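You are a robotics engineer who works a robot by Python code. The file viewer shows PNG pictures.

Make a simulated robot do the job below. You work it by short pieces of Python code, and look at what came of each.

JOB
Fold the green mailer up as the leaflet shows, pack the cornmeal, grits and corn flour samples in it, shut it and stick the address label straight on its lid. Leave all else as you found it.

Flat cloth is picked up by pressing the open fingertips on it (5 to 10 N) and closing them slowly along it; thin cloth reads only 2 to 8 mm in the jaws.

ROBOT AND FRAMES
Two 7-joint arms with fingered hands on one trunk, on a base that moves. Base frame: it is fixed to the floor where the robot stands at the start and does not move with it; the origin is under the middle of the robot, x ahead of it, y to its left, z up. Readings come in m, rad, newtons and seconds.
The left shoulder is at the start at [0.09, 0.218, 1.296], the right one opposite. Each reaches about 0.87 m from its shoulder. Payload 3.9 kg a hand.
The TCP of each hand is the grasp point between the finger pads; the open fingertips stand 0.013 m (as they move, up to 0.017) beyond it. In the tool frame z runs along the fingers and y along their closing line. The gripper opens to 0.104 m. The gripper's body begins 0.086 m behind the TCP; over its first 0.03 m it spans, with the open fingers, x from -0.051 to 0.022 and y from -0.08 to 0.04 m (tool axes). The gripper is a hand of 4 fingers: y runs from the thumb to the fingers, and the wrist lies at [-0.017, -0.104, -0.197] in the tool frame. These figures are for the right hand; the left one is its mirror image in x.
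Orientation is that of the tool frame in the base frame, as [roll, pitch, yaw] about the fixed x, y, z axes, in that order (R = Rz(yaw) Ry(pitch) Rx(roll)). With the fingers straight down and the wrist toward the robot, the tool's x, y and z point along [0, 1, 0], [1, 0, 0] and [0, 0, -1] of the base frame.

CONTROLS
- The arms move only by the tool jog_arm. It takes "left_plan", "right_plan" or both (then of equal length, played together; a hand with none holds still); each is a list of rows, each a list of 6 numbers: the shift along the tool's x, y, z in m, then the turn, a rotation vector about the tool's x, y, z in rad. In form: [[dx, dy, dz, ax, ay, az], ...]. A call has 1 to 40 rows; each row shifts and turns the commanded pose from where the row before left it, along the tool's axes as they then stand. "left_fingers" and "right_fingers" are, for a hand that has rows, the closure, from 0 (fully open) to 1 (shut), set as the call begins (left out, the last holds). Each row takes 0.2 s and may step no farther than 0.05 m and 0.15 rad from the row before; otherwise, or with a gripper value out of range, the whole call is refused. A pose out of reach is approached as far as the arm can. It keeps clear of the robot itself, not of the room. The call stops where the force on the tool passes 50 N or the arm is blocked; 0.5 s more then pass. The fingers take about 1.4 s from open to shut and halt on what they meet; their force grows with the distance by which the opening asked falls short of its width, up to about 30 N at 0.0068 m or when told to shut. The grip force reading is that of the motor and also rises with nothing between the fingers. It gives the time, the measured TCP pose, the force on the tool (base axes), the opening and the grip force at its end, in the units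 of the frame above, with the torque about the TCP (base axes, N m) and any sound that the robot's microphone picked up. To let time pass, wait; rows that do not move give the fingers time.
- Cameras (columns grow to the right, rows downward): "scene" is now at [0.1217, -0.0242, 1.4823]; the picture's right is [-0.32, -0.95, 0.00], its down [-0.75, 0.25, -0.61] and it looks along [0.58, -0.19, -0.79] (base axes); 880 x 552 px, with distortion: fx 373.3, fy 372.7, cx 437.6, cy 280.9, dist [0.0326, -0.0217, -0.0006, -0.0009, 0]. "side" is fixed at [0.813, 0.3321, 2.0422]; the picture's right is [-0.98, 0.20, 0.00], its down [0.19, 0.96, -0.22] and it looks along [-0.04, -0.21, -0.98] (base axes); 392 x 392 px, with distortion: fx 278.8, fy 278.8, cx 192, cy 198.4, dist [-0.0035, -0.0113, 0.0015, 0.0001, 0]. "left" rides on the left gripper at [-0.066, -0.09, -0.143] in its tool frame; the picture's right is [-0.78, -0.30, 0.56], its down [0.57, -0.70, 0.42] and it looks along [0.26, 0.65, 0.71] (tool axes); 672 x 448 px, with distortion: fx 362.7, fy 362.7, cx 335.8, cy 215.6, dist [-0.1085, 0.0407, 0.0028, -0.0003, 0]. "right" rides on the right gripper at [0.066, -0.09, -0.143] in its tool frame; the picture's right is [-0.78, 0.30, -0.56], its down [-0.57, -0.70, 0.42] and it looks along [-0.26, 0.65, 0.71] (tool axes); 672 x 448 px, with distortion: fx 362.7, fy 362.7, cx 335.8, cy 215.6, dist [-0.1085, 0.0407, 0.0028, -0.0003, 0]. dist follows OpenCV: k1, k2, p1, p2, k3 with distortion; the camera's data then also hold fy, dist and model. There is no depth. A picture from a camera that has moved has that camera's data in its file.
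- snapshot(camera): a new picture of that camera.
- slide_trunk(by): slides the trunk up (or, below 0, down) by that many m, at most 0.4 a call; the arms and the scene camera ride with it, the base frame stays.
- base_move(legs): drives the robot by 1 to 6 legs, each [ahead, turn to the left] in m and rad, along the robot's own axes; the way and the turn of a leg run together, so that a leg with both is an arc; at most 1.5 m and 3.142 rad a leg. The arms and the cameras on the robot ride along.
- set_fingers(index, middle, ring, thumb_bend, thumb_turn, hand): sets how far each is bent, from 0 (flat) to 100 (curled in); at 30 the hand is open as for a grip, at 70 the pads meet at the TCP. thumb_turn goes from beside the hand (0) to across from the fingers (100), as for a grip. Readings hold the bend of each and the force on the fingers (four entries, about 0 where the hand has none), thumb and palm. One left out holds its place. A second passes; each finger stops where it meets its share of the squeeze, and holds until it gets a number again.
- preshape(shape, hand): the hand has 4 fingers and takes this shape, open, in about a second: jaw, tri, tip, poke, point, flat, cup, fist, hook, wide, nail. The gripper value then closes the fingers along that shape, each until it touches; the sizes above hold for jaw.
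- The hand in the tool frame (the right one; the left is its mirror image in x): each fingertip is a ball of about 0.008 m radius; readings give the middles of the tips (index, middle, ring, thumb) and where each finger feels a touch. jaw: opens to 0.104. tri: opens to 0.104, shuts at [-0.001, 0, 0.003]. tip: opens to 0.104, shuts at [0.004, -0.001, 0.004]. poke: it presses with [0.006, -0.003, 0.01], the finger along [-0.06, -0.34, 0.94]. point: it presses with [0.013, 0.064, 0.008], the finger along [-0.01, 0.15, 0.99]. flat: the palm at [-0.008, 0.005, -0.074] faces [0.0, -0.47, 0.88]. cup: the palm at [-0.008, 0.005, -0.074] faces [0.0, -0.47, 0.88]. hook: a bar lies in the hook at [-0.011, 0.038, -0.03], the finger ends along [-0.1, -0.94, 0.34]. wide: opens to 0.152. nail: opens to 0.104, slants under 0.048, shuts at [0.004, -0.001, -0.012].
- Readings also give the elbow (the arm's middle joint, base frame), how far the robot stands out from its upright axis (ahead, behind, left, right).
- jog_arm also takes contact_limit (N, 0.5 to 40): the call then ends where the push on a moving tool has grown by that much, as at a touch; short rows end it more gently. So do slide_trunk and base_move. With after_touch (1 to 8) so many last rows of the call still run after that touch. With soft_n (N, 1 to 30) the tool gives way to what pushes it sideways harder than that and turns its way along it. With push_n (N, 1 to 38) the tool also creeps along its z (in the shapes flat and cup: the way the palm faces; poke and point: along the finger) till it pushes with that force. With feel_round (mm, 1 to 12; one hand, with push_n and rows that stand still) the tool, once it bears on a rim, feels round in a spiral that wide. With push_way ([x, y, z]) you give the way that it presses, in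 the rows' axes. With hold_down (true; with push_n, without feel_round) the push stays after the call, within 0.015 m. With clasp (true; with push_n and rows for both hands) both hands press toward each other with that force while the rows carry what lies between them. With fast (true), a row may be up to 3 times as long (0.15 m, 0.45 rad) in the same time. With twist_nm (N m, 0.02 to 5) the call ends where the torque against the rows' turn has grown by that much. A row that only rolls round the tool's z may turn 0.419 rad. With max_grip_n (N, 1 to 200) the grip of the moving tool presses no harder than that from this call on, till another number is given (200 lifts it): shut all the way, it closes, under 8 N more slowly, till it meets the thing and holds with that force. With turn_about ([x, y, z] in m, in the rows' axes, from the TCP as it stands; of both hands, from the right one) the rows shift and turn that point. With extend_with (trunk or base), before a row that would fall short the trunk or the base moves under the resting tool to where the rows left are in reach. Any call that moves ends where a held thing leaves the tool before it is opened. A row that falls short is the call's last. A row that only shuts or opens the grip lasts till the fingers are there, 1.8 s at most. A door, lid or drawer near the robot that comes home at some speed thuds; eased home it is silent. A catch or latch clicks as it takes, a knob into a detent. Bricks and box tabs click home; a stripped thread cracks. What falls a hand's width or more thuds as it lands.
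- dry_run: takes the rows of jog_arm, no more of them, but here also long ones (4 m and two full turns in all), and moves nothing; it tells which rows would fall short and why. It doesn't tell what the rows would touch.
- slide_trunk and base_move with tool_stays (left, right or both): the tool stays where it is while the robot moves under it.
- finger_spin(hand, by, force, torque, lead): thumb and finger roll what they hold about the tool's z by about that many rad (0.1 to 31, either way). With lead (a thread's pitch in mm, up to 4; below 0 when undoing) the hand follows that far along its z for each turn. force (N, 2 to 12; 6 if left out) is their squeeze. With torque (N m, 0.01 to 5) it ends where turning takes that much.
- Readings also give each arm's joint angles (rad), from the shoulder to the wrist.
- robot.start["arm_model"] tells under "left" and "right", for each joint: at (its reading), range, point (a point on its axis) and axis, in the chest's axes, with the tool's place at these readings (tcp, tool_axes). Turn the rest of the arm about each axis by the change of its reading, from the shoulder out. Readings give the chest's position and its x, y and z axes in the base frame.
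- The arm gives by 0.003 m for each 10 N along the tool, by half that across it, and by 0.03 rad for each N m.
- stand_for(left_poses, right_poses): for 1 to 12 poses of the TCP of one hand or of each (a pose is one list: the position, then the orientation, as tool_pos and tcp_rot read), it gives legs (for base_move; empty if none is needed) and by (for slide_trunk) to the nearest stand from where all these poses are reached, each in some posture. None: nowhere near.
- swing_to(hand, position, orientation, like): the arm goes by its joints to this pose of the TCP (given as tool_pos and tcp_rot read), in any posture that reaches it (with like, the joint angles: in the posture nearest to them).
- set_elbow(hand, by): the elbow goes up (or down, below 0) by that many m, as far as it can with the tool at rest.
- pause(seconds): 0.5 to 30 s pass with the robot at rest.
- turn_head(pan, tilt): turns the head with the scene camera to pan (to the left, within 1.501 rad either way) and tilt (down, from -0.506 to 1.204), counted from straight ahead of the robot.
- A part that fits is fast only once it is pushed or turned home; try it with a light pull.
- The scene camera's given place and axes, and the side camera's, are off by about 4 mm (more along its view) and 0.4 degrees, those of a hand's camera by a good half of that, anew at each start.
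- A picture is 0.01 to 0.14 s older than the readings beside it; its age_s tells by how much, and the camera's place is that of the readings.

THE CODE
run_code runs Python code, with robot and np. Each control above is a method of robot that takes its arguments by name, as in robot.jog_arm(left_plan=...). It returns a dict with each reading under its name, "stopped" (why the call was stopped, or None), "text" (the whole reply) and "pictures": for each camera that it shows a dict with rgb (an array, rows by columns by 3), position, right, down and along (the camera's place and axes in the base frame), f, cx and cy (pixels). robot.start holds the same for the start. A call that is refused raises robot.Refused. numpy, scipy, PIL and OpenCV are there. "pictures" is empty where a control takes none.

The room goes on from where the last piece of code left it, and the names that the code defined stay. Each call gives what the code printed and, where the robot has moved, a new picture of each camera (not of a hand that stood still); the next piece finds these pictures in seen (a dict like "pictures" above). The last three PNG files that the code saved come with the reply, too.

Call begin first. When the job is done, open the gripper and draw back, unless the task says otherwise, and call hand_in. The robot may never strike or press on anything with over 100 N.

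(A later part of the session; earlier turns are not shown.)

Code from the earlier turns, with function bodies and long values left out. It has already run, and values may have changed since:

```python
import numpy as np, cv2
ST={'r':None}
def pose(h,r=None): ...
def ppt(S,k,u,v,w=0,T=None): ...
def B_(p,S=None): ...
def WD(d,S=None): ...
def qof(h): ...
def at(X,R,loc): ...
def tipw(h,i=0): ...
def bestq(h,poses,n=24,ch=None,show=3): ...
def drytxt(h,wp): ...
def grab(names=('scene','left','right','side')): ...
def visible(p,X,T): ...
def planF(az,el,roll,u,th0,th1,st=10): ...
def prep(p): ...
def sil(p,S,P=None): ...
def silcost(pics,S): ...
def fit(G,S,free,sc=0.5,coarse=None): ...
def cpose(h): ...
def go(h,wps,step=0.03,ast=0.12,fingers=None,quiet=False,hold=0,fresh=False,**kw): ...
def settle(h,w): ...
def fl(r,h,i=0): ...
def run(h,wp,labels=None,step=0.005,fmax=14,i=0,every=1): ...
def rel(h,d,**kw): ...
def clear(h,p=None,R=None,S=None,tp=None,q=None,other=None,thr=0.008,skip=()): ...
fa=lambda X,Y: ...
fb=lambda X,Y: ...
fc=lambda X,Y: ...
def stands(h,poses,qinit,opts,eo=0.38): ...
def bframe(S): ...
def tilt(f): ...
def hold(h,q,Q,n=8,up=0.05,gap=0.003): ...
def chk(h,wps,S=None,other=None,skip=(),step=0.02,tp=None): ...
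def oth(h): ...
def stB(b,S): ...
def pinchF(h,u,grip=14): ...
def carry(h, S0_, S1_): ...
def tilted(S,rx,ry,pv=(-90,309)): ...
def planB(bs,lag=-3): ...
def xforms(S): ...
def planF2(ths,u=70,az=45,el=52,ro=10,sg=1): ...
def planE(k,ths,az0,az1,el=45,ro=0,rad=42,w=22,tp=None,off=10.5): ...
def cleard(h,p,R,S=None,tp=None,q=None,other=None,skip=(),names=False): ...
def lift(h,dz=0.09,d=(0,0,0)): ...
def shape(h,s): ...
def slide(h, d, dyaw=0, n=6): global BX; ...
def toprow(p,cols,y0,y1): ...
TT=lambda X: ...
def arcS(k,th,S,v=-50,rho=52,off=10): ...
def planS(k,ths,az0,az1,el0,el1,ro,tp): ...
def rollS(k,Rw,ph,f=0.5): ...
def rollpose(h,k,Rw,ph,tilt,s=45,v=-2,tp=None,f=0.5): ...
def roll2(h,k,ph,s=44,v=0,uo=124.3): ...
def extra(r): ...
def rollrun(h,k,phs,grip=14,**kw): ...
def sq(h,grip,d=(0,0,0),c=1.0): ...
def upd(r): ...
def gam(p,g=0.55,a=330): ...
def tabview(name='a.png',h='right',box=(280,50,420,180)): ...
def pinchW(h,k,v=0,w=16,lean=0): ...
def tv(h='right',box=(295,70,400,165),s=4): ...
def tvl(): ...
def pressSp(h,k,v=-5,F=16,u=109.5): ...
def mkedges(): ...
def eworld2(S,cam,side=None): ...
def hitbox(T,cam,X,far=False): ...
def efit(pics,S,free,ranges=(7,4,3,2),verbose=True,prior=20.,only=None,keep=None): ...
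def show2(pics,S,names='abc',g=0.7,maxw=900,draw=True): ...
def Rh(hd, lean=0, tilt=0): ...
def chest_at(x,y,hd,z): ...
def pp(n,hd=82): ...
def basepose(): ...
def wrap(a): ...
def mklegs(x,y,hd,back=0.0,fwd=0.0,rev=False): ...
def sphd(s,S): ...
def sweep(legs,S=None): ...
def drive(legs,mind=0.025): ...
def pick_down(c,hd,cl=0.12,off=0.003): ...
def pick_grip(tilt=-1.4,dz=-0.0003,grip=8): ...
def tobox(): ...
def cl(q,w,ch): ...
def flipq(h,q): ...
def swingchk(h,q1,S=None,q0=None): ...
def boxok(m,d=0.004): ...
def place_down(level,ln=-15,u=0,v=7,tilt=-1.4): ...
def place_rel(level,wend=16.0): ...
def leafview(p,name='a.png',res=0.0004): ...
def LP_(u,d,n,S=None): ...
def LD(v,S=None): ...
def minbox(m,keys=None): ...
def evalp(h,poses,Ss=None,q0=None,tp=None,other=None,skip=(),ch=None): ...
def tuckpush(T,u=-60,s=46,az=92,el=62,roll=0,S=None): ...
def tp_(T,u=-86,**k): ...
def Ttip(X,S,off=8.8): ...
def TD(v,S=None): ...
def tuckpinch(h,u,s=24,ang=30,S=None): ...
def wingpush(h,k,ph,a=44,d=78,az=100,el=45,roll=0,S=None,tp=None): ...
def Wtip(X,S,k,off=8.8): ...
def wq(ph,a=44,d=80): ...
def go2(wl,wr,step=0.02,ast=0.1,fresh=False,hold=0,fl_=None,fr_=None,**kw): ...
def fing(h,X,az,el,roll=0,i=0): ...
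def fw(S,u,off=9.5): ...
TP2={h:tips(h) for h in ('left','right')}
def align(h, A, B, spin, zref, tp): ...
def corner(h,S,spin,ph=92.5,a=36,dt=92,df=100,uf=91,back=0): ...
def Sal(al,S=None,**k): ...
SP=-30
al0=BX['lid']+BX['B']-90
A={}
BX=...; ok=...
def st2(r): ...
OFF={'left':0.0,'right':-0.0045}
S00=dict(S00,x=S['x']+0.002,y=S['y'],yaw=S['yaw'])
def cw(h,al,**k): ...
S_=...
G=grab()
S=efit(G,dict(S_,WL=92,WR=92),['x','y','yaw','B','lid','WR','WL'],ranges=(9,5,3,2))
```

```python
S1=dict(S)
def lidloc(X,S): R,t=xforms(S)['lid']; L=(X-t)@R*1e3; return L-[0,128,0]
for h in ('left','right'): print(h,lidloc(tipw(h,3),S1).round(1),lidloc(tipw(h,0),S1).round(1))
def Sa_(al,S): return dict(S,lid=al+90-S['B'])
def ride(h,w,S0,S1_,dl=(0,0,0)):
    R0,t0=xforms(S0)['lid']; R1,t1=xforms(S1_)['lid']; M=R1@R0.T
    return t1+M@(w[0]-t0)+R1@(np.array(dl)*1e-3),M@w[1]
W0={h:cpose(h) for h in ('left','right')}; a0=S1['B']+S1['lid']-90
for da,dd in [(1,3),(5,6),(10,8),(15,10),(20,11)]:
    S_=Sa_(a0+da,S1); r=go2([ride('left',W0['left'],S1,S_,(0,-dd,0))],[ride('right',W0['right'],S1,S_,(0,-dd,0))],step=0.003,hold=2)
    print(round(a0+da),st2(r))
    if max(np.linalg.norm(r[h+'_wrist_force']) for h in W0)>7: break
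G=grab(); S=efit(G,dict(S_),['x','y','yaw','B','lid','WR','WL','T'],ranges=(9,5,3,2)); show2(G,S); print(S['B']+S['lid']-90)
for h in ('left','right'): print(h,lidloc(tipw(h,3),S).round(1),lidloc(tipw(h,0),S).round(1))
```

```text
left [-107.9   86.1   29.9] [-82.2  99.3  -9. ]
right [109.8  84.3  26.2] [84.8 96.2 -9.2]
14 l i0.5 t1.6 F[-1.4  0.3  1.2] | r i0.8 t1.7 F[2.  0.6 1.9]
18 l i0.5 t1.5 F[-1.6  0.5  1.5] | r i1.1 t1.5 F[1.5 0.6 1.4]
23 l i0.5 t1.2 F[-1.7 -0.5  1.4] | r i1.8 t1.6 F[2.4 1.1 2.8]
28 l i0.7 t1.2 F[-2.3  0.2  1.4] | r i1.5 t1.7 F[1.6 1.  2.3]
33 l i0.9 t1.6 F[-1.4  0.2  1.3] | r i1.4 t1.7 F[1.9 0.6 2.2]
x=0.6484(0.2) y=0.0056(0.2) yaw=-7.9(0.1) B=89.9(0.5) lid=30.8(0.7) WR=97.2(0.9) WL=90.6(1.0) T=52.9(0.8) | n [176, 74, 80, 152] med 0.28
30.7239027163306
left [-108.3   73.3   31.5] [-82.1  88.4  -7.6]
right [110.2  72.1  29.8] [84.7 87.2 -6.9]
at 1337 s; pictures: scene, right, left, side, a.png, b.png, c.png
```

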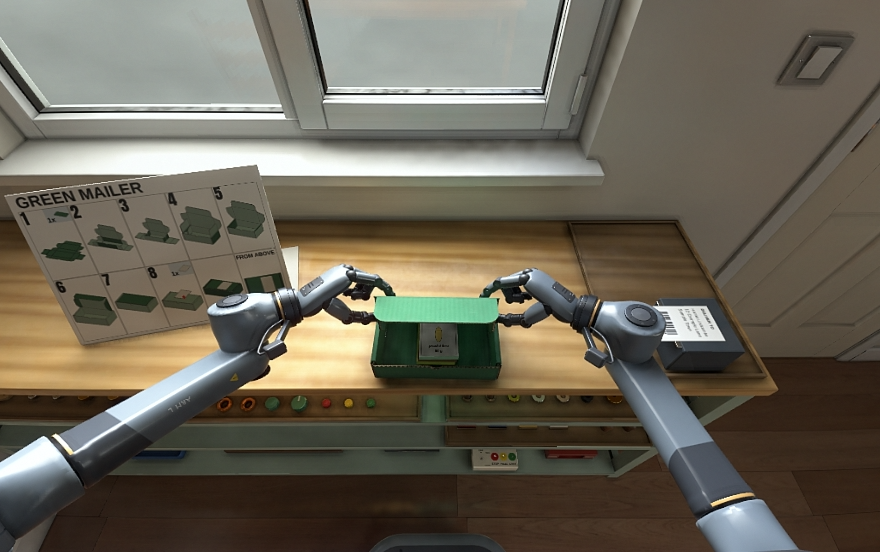

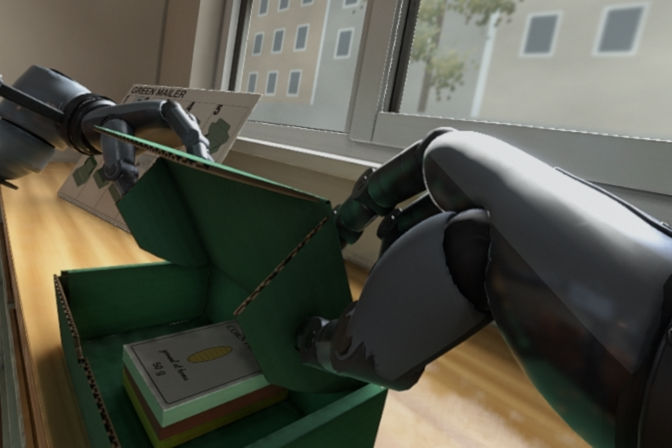

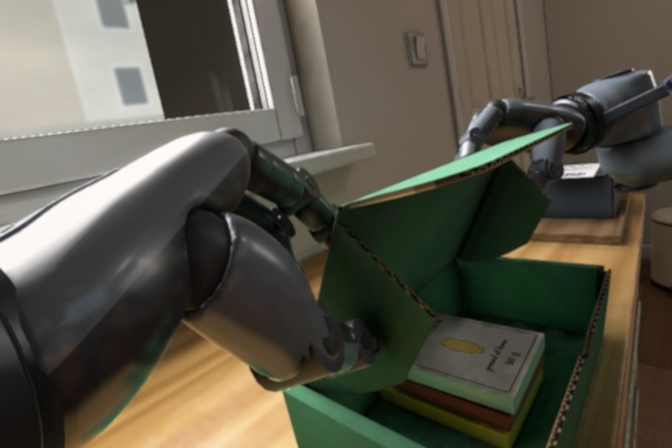

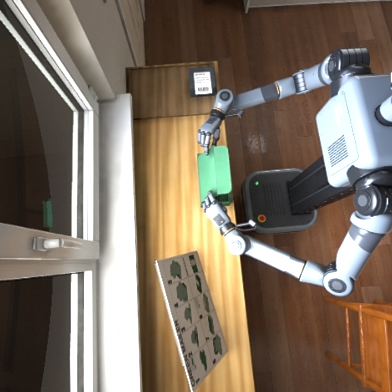

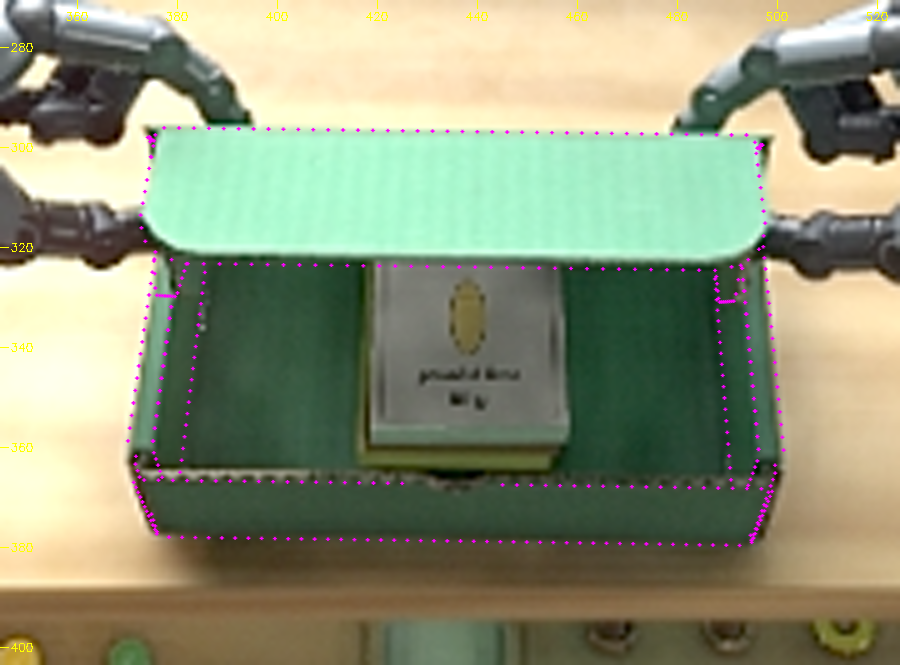

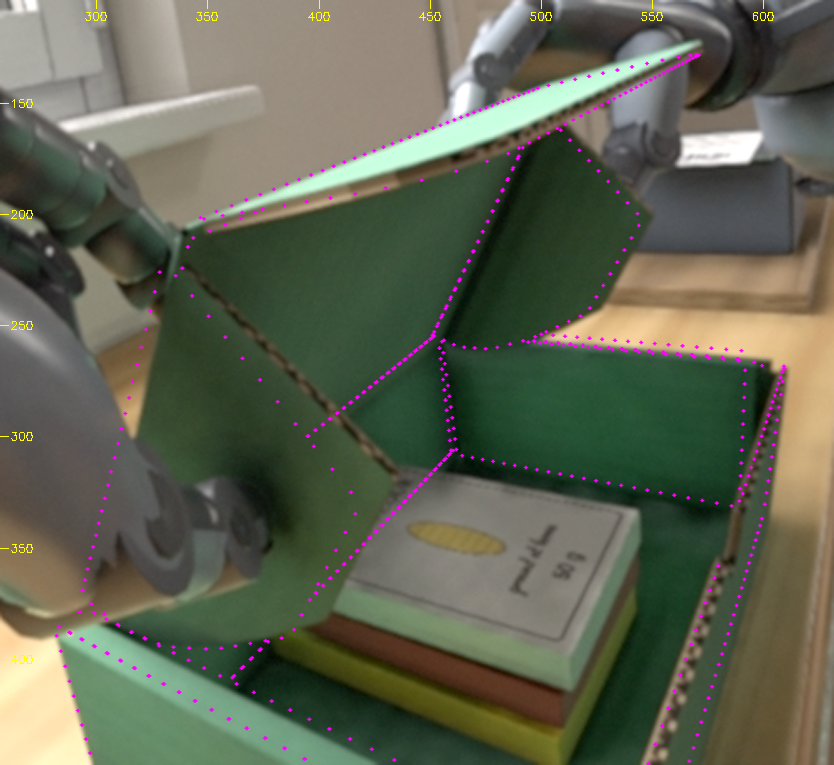

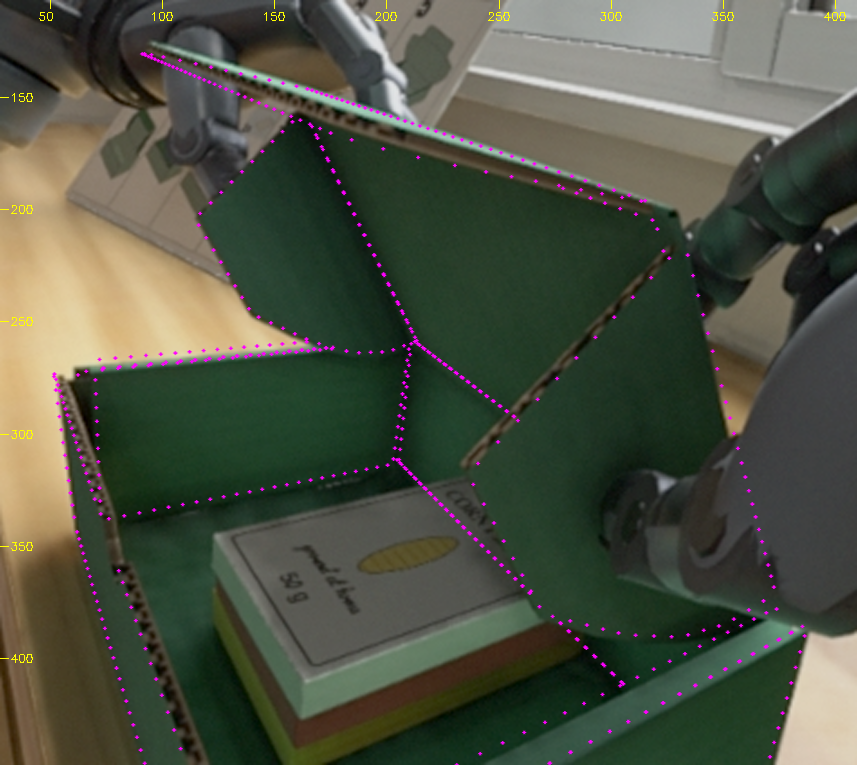

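```python
S1=dict(S,WL=96,WR=96); W0={h:cpose(h) for h in ('left','right')}; a0=S1['B']+S1['lid']-90
steps=[(5,1,1.0),(10,1.5,2.0),(15,1,2.5),(20,0,2.5)]
def w2(h,da,dd,du): return ride(h,W0[h],S1,Sa_(a0+da,S1),((du if h=='right' else -du),-dd,0))
for h in W0: evalp(h,[w2(h,*s) for s in steps],[Sa_(a0+s[0],S1) for s in steps],skip=('idxT',))
for s in steps:
    r=go2([w2('left',*s)],[w2('right',*s)],step=0.003,hold=2); print(round(a0+s[0]),st2(r))
    if max(np.linalg.norm(r[h+'_wrist_force']) for h in W0)>7: break
G=grab(); S=efit(G,Sa_(a0+s[0],S1),['x','y','yaw','B','lid','T'],ranges=(7,5,3,2)); show2(G,S); print(S['B']+S['lid']-90)
for h in ('left','right'): print(h,lidloc(tipw(h,3),S).round(1),lidloc(tipw(h,0),S).round(1),clear(h,S=S,q=qof(h)))
```

```text
lid/idx3@2:2 WL/thT@0:-1 | err 0.000 margin 0.90 [ 0.11  0.88 -0.69  1.61 -0.39  0.6   1.44] [-0.01  0.74 -0.59  1.56 -0.41  0.72  1.11]
   lid/idx3@3:2 WR/thT@0:-2 | err 0.000 margin 0.69 [-0.08  0.42 -0.19  1.53 -1.14  0.88  1.82] [-0.15  0.29 -0.14  1.49 -1.07  0.99  1.42]
36 l i1.1 t1.4 F[-0.6 -0.1  1.8] | r i1.4 t1.1 F[0.8 0.8 1.8]
41 l i0.9 t1.2 F[-0.8  0.2  1.6] | r i1.4 t1.3 F[0.3 0.8 1.4]
46 l i0.9 t1.2 F[-1.4  0.   0.4] | r i1.8 t0.9 F[0.6 0.9 1.7]
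51 l i1.3 t1.3 F[-1.3  0.6  1.2] | r i1.4 t1.1 F[1.7 0.6 1. ]
x=0.6481(0.1) y=0.0057(0.2) yaw=-7.6(0.1) B=93.9(0.3) lid=45.0(0.4) T=-4.1(2.0) | n [154, 92, 80, 94] med 0.28
48.89534480283754
left [-110.2   68.2   30.1] [-83.3  84.3  -9. ] lid/idxT:-0 WL/thT:-2
right [113.3  68.7  29.3] [86.4 83.  -7.7] lid/idxT:-2 WR/thT:1
at 1342 s; pictures: scene, right, left, side, a.png, b.png, c.png
```

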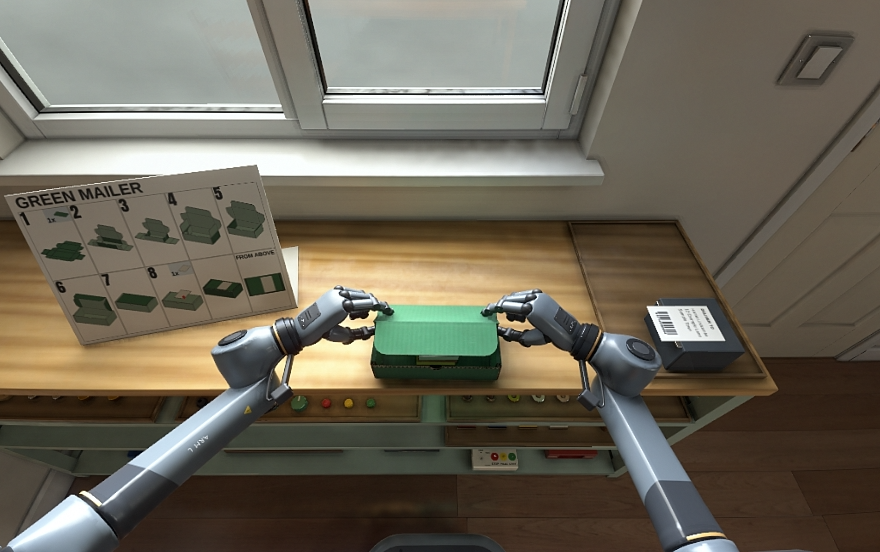

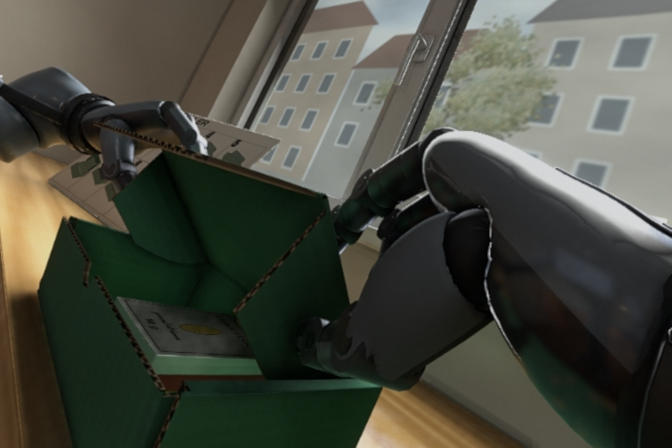

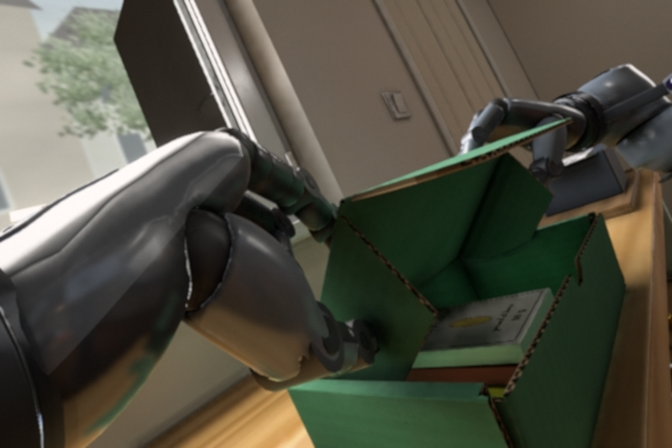

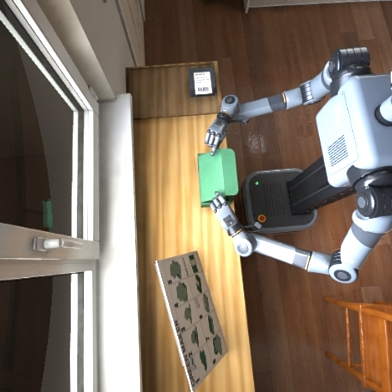

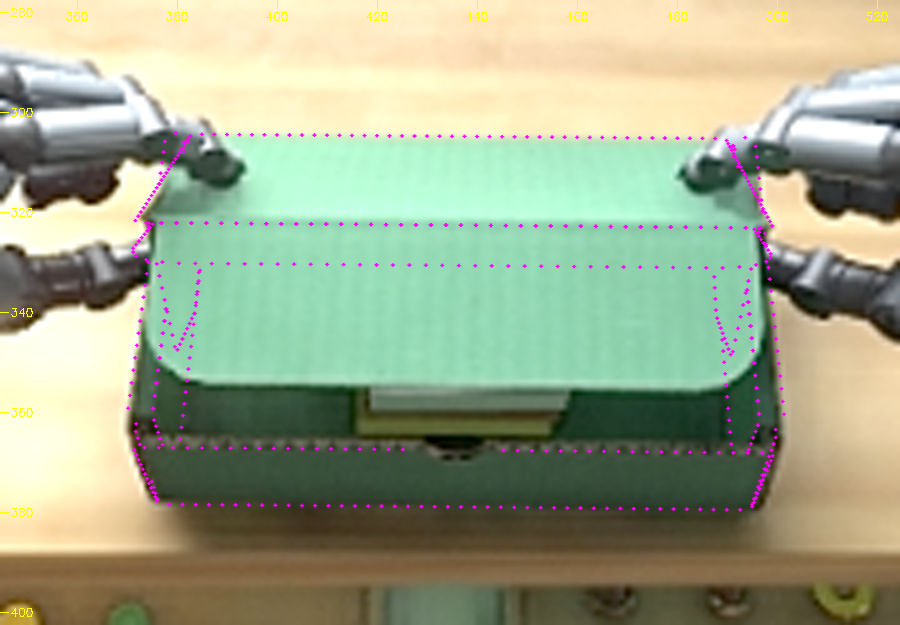

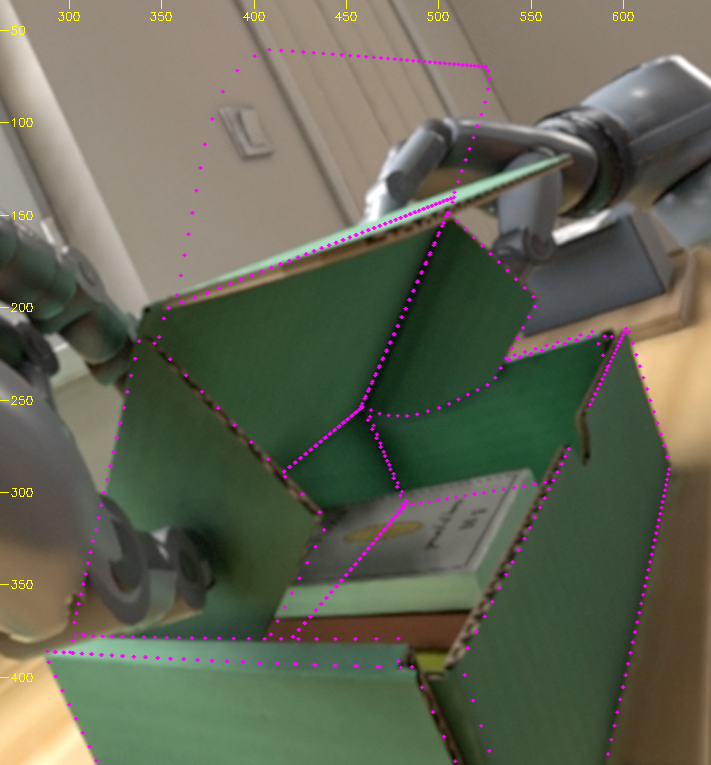

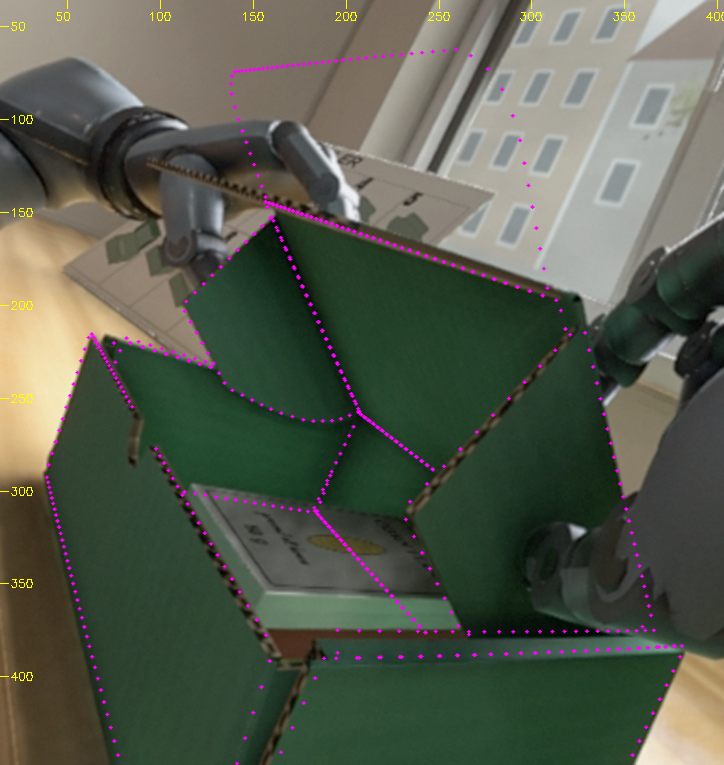

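```python
S1=efit(G,dict(S,T=52,B=90,lid=49),['x','y','yaw','lid'],ranges=(4,2)); S1.update(WL=89,WR=89,F=84); BX=dict(S1)
W0={h:cpose(h) for h in ('left','right')}
r=go2([ride('left',W0['left'],S1,S1,(-8,1,0))],[ride('right',W0['right'],S1,S1,(8,1,0))],step=0.003,hold=3); print(st2(r))
h='right'; wp=[ride(h,cpose(h),S1,S1,(4,0,-12)),ride(h,cpose(h),S1,S1,(40,10,-45))]
go(h,wp,step=0.008,quiet=True); print(st2(ST['r']))
def front(S,T,spin=35,s=38,u=0,h='right'):
    tp=TP2[h]; A0=ppt(dict(S,T=97),'T',u,252+s,-9.3); Al=lidloc(A0,S); D=np.linalg.norm(tp[0]-tp[3])*1e3
    B0=LP_(u,Al[1]-np.sqrt(D**2-(Al[2]+9.3)**2),-9.3,S)
    p,R=align(h,A0,B0,spin,LD([0,-1,0],S),tp)
    return p+ppt(dict(S,T=T),'T',u,252+s,-9.3)-A0,R
sq_=[(49,45),(50,60),(52,75),(55,88),(58,97),(64,97),(70,97)]
for sp in (-40,40,0):
    Ss=[dict(Sa_(a,S1),T=max(T,52)) for a,T in sq_]; ps=[front(S_,T,sp) for S_,(a,T) in zip(Ss,sq_)]
    print(sp,B_(ps[0][0]+ps[0][1]@[0,-.104,-.197]).round(0),B_(ps[-1][0]+ps[-1][1]@[0,-.104,-.197]).round(0)); evalp(h,ps,Ss,skip=('idxT',),other=oth(h))
```

```text
x=0.6477(0.1) y=0.0061(0.2) yaw=-7.6(0.1) lid=50.1(0.2) | n [154, 92, 80, 150] med 0.30
go2: stopped in row 4 (right hand): the held thing left the tool; the commanded pose is now the measured one []
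l i0.7 t0.0 F[-0.8  0.6  0.4] | r i0.3 t0.0 F[ 0.2 -0.2 -0.4]
l i2.0 t0.0 F[-1.2  0.8  2.1] | r i0.0 t0.0 F[-0.6 -0.1  0.2]
-40 [-134. -200.  253.] [-134. -229.  119.]
   F/thT@6:-2 lid/idx3@5:5 T/thT@1:0 other/cam@3:29 | err 0.000 margin 0.02 [-0.27 -0.38 -0.85  1.53 -1.72 -1.38  0.87] [-0.25 -0.27 -0.77  1.23 -2.03 -1.42  1.51]
40 [ 118. -205.  265.] [ 118. -238.  128.]
   F/thT@6:-3 lid/ring2@3:-8 T/ring2@3:-10 | err 0.000 margin 0.02 [-0.58 -0.2  -0.25  2.17 -2.55  0.7   2.98] [-0.18  0.6  -0.76  1.78 -2.01 -0.42  2.98]
0 [ -10. -219.  302.] [ -10. -265.  157.]
   F/thT@6:-2 lid/idx3@6:5 T/thT@1:-1 | err 0.186 margin 0.02 [-1.13 -0.38 -0.89  2.19 -2.84  0.19  2.1 ] [-0.78 -0.28 -0.52  1.81 -2.62 -0.36  2.31]
at 1345 s; pictures: scene, right, left, side
```

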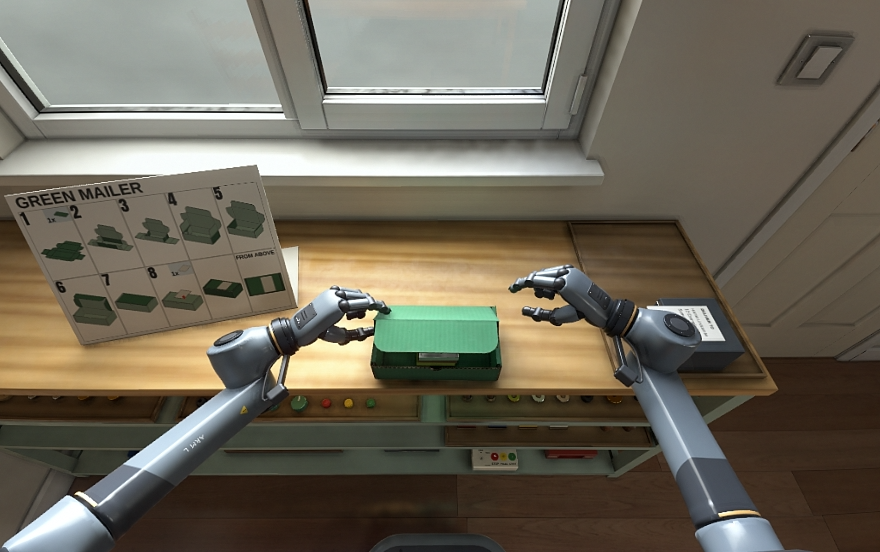

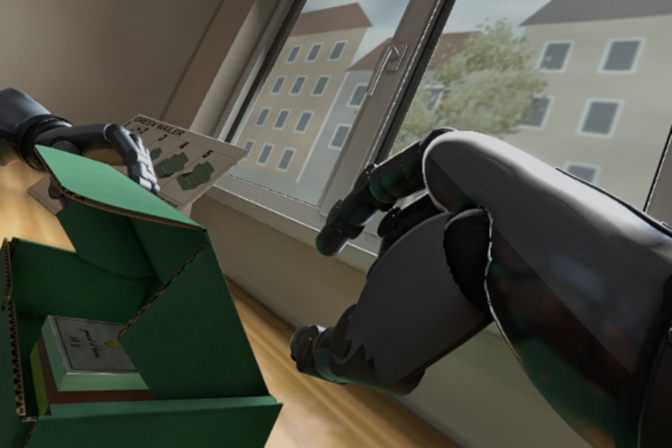

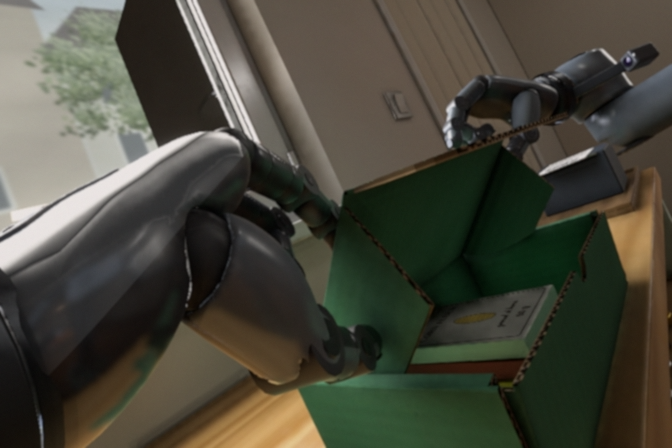

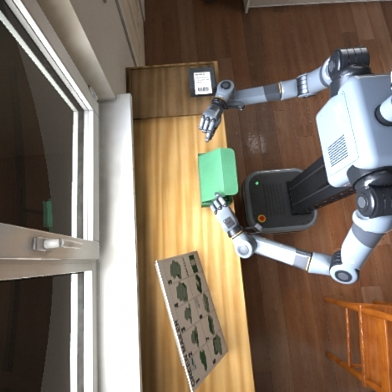

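```python
def frontc(S,T,Rc_,s=38,u=0,off=9.3): return at(ppt(dict(S,T=T),'T',u,252+s,-off),Rc_,TP2['right'][3])
res={}
for sp,aref in [(15,58),(25,52),(20,45),(25,40),(35,40)]:
    Rc_=front(Sa_(aref,S1),97,sp)[1]
    Ss=[dict(Sa_(a,S1),T=max(T,52)) for a,T in sq_]; ps=[frontc(S_,T,Rc_) for S_,(a,T) in zip(Ss,sq_)]
    print(sp,aref); q=bestq(h,ps,n=10,show=1); res[sp,aref]=q
    if q is not None: evalp(h,ps,Ss,q0=q,skip=('thT',),other=oth(h))
```

```text
15 58
  bestq 0.06 [-0.33  0.21 -0.87  2.13 -1.   -0.84  1.28] margin 0.39 elbow out 0.26
   F/th3@6:5 lid/idxT@6:-6 T/ring2@6:-1 | err 0.000 margin 0.39 [-0.33  0.21 -0.87  2.13 -1.   -0.84  1.28] [-0.36  0.24 -0.82  1.9  -1.21 -0.67  1.59]
25 52
  bestq -0.42 [-0.49  0.   -0.76  2.2  -0.62 -0.69  0.85] margin 0.31 elbow out 0.18
   F/th3@6:5 lid/idxT@6:-9 T/ring2@6:-10 | err 0.000 margin 0.31 [-0.49  0.   -0.76  2.2  -0.62 -0.69  0.85] [-0.56 -0.04 -0.67  1.98 -0.71 -0.42  0.94]
20 45
  bestq -0.47 [-0.43 -0.08 -0.78  2.19 -0.63 -0.93  0.78] margin 0.32 elbow out 0.17
   F/th3@6:6 lid/ring2@6:-9 T/ring2@6:-9 | err 0.000 margin 0.32 [-0.43 -0.08 -0.78  2.19 -0.63 -0.93  0.78] [-0.49 -0.06 -0.71  2.   -0.68 -0.67  0.89]
25 40
  bestq -0.54 [-0.4  -0.11 -0.73  2.22 -0.45 -1.01  0.71] margin 0.29 elbow out 0.17
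   F/th3@6:6 lid/ring2@5:-10 T/ring2@4:-10 | err 0.000 margin 0.29 [-0.4  -0.11 -0.73  2.22 -0.45 -1.01  0.71] [-0.46 -0.07 -0.67  2.04 -0.46 -0.75  0.76]
35 40
  bestq -0.36 [ 1.81  0.77 -2.54  2.27 -0.33 -1.11 -2.96] margin 0.03 elbow out 0.30
   F/th3@6:5 lid/ring1@4:-11 T/ring2@5:-10 | err 0.000 margin 0.03 [ 1.81  0.77 -2.54  2.27 -0.33 -1.11 -2.96] [ 1.57  0.64 -2.52  2.05 -0.41 -1.16 -2.92]
at 1345 s; pictures: none, as the robot has not moved
```

```python
for sp,aref in [(10,72),(20,75),(28,82),(35,90)]:
    Rc_=front(Sa_(aref,S1),97,sp)[1]
    Ss=[dict(Sa_(a,S1),T=max(T,52)) for a,T in sq_]; ps=[frontc(S_,T,Rc_) for S_,(a,T) in zip(Ss,sq_)]
    print(sp,aref,B_(ps[-1][0]+ps[-1][1]@[0,-.104,-.197]).round(0)); q=bestq(h,ps,n=10,show=1); res[sp,aref]=q
    evalp(h,ps,Ss,skip=('thT',),other=oth(h))
    if q is not None: evalp(h,ps,Ss,q0=q,skip=('thT',),other=oth(h))
    print(drytxt(h,[(ps[0][0]+[0,0,0.06],Rc_)]+ps))
```

```text
10 72 [  24. -267.  149.]
  bestq 0.35 [-0.27  0.34 -0.93  2.01 -1.43 -0.86  1.7 ] margin 0.50 elbow out 0.29
   F/th3@6:4 lid/idxT@6:0 T/idxT@4:5 | err 0.000 margin 0.34 [-0.67 -0.06 -0.68  2.   -1.89 -0.35  1.78] [-0.5   0.11 -0.67  1.78 -1.99 -0.53  2.13]
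   F/th3@6:4 lid/idxT@6:0 T/idxT@4:5 | err 0.000 margin 0.50 [-0.27  0.34 -0.93  2.01 -1.43 -0.86  1.7 ] [-0.22  0.38 -0.94  1.78 -1.58 -0.87  2.01]
every row is in reach
20 75 [  57. -266.  134.]
  bestq 0.37 [-0.35  0.38 -0.8   2.02 -1.58 -0.6   1.98] margin 0.50 elbow out 0.31
   F/th3@6:3 lid/idxT@6:2 T/ring1@6:5 | err 0.000 margin 0.02 [-0.95 -0.38 -0.72  2.03 -0.88  0.15  0.55] [-0.85 -0.38 -0.59  1.83 -0.56  0.29  0.3 ]
   F/th3@6:3 lid/idxT@6:2 T/ring1@6:5 | err 0.000 margin 0.50 [-0.35  0.38 -0.8   2.02 -1.58 -0.6   1.98] [-0.25  0.44 -0.85  1.77 -1.78 -0.69  2.34]
every row is in reach
28 82 [  83. -264.  104.]
  bestq 0.13 [-0.29  0.52 -0.76  1.97 -1.89 -0.56  2.47] margin 0.27 elbow out 0.35
   F/th3@6:2 lid/ring1@6:2 T/ring1@6:2 | err 0.000 margin 0.02 [-0.9  -0.38 -0.56  1.95 -1.07  0.43  0.88] [-0.78 -0.38 -0.43  1.71 -0.82  0.56  0.66]
   F/th3@6:2 lid/ring1@6:2 T/ring1@6:2 | err 0.000 margin 0.27 [-0.29  0.52 -0.76  1.97 -1.89 -0.56  2.47] [-0.18  0.54 -0.85  1.71 -2.03 -0.72  2.73]
every row is in reach
35 90 [ 104. -256.   71.]
  bestq -0.02 [-0.55  0.2  -0.71  2.12  0.4   0.31 -0.17] margin 0.40 elbow out 0.25
   F/th3@6:1 lid/ring1@6:1 T/ring1@6:1 | err 0.000 margin 0.02 [-0.8  -0.36 -0.44  1.86 -1.02  0.66  0.92] [-0.68 -0.38 -0.3   1.59 -0.87  0.81  0.76]
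   F/th3@6:1 lid/ring1@6:1 T/ring1@6:1 | err 0.000 margin 0.40 [-0.55  0.2  -0.71  2.12  0.4   0.31 -0.17] [-0.44  0.25 -0.74  1.84  0.44  0.55 -0.12]
every row is in reach
at 1345 s; pictures: scene, side
```

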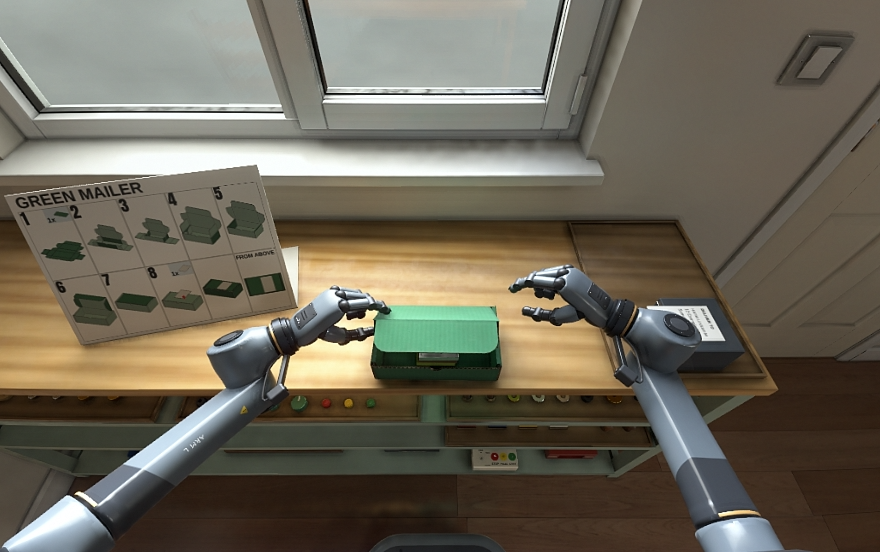

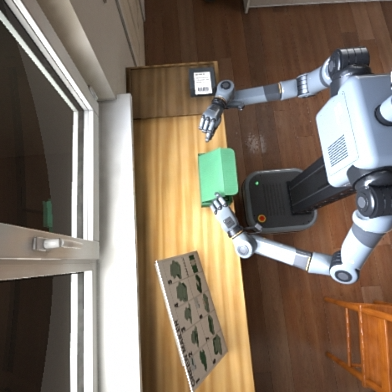

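```python
Rc_=front(Sa_(74,S1),97,12)[1]; w=frontc(BX,52,Rc_)
p,R=pose(h); wp=[(p+[0,0,0.06],R),(w[0]+WD([0.06,0,0.075]),Rc_),(w[0]+[0,0,0.02],Rc_)]
m=chk(h,wp,BX,oth(h)); print({k:(round(v[0]*1000),str(v[1])) for k,v in m.items() if k!='ok' and v[0]<0.05})
if m['ok'] and minbox(m)>0.004:
    go(h,wp,fresh=True,quiet=True,step=0.02,ast=0.08); settle(h,wp[-1]); print(qof(h),st2(ST['r']))
    G=grab(); S=efit(G,BX,['x','y','yaw','lid'],ranges=(4,2)); BX=dict(S); show2(G[:2],S)
    for T in (45,50,55,60,65):
        r=go(h,[frontc(BX,T,Rc_)],step=0.003,quiet=True,hold=2); print(T,st2(r),Ttip(tipw(h,3),BX))
        if r['right_finger forces'][4]>1.3: break
```

```text
chk right  | every row is in reach
{'lid': (35, 'thT'), 'T': (18, 'thT')}
[-0.344  0.311 -0.876  2.044 -1.504 -0.754  1.728] l i1.4 t0.0 F[-0.4  1.7  1.4] | r i0.0 t0.1 F[-0.5 -0.5 -0.9]
x=0.6444(0.2) y=0.0063(0.2) yaw=-7.6(0.1) lid=48.6(0.3) | n [148, 78, 8, 163] med 0.41
45 l i1.5 t0.0 F[-0.2  0.7  1.5] | r i0.0 t0.6 F[ 0.4 -0.2  0.3] (np.float64(46.74417256383068), np.float64(41.45981795461826))
50 l i0.8 t0.0 F[-0.1  0.3  0.9] | r i0.0 t0.7 F[0.3 0.  0.7] (np.float64(49.59490319851028), np.float64(41.39587894496768))
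55 l i0.2 t0.0 F[-0.1 -0.1  0.1] | r i0.1 t1.4 F[ 0.1 -0.4  1.6] (np.float64(56.23146408627326), np.float64(40.90398640955686))
at 1354 s; pictures: scene, right, side, a.png, b.png
```

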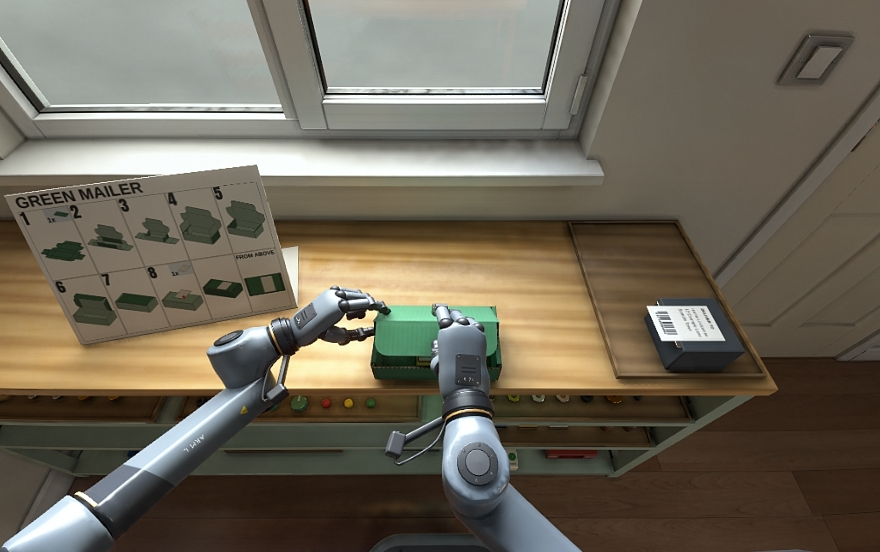

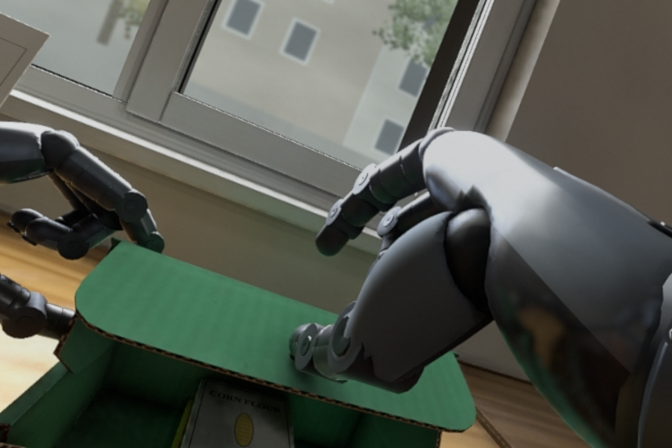

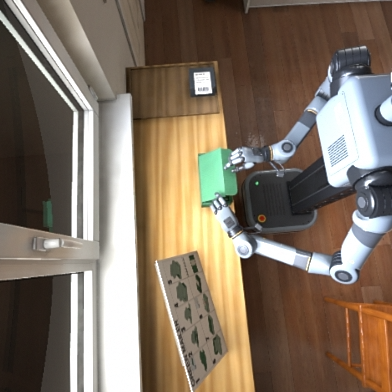

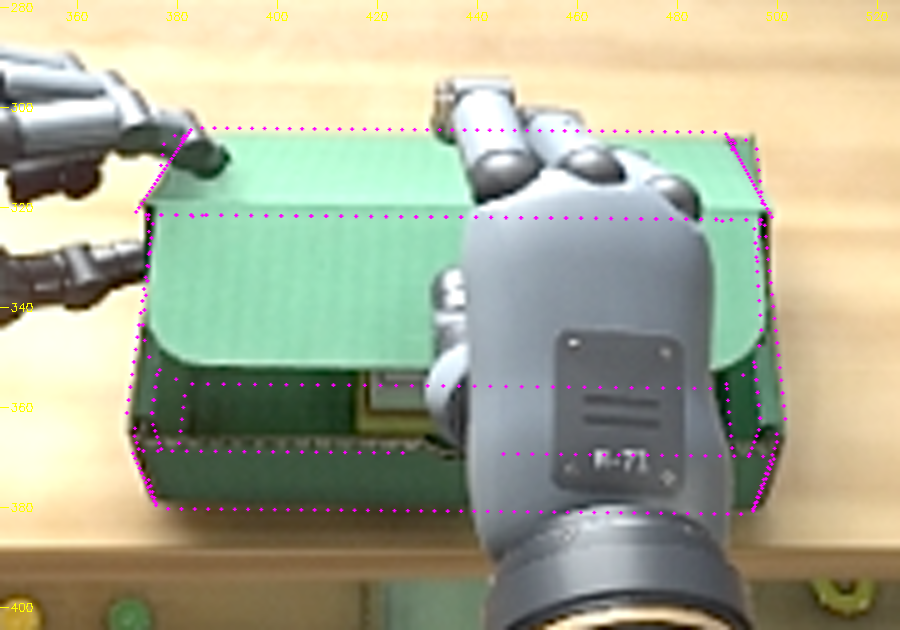

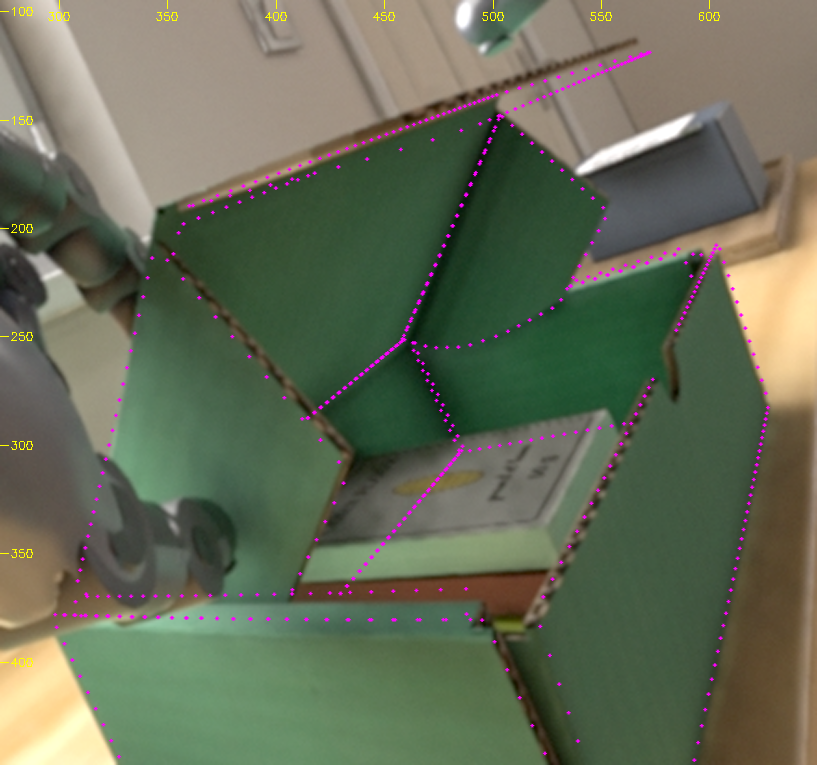

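```python
import inspect
print(BX)
G=grab()
show2(G,BX)
```

```text
{'x': 0.6443985414001804, 'y': 0.006312678796305096, 'z': 0.8033, 'yaw': -7.586460513748384, 'F': 84, 'B': 90, 'FR': 93.00015717032308, 'BR': 88.13152709840445, 'FL': 91.61909717915519, 'BL': 93.07363149878212, 'L': 89.58731367205229, 'R': 88.19917913257618, 'Rs': 90, 'Ri': 90, 'lid': 48.57420311063518, 'Ls': 90, 'Li': 90, 'T': 52, 'WL': 89, 'WR': 89}
at 1354 s; pictures: a.png, b.png, c.png
```

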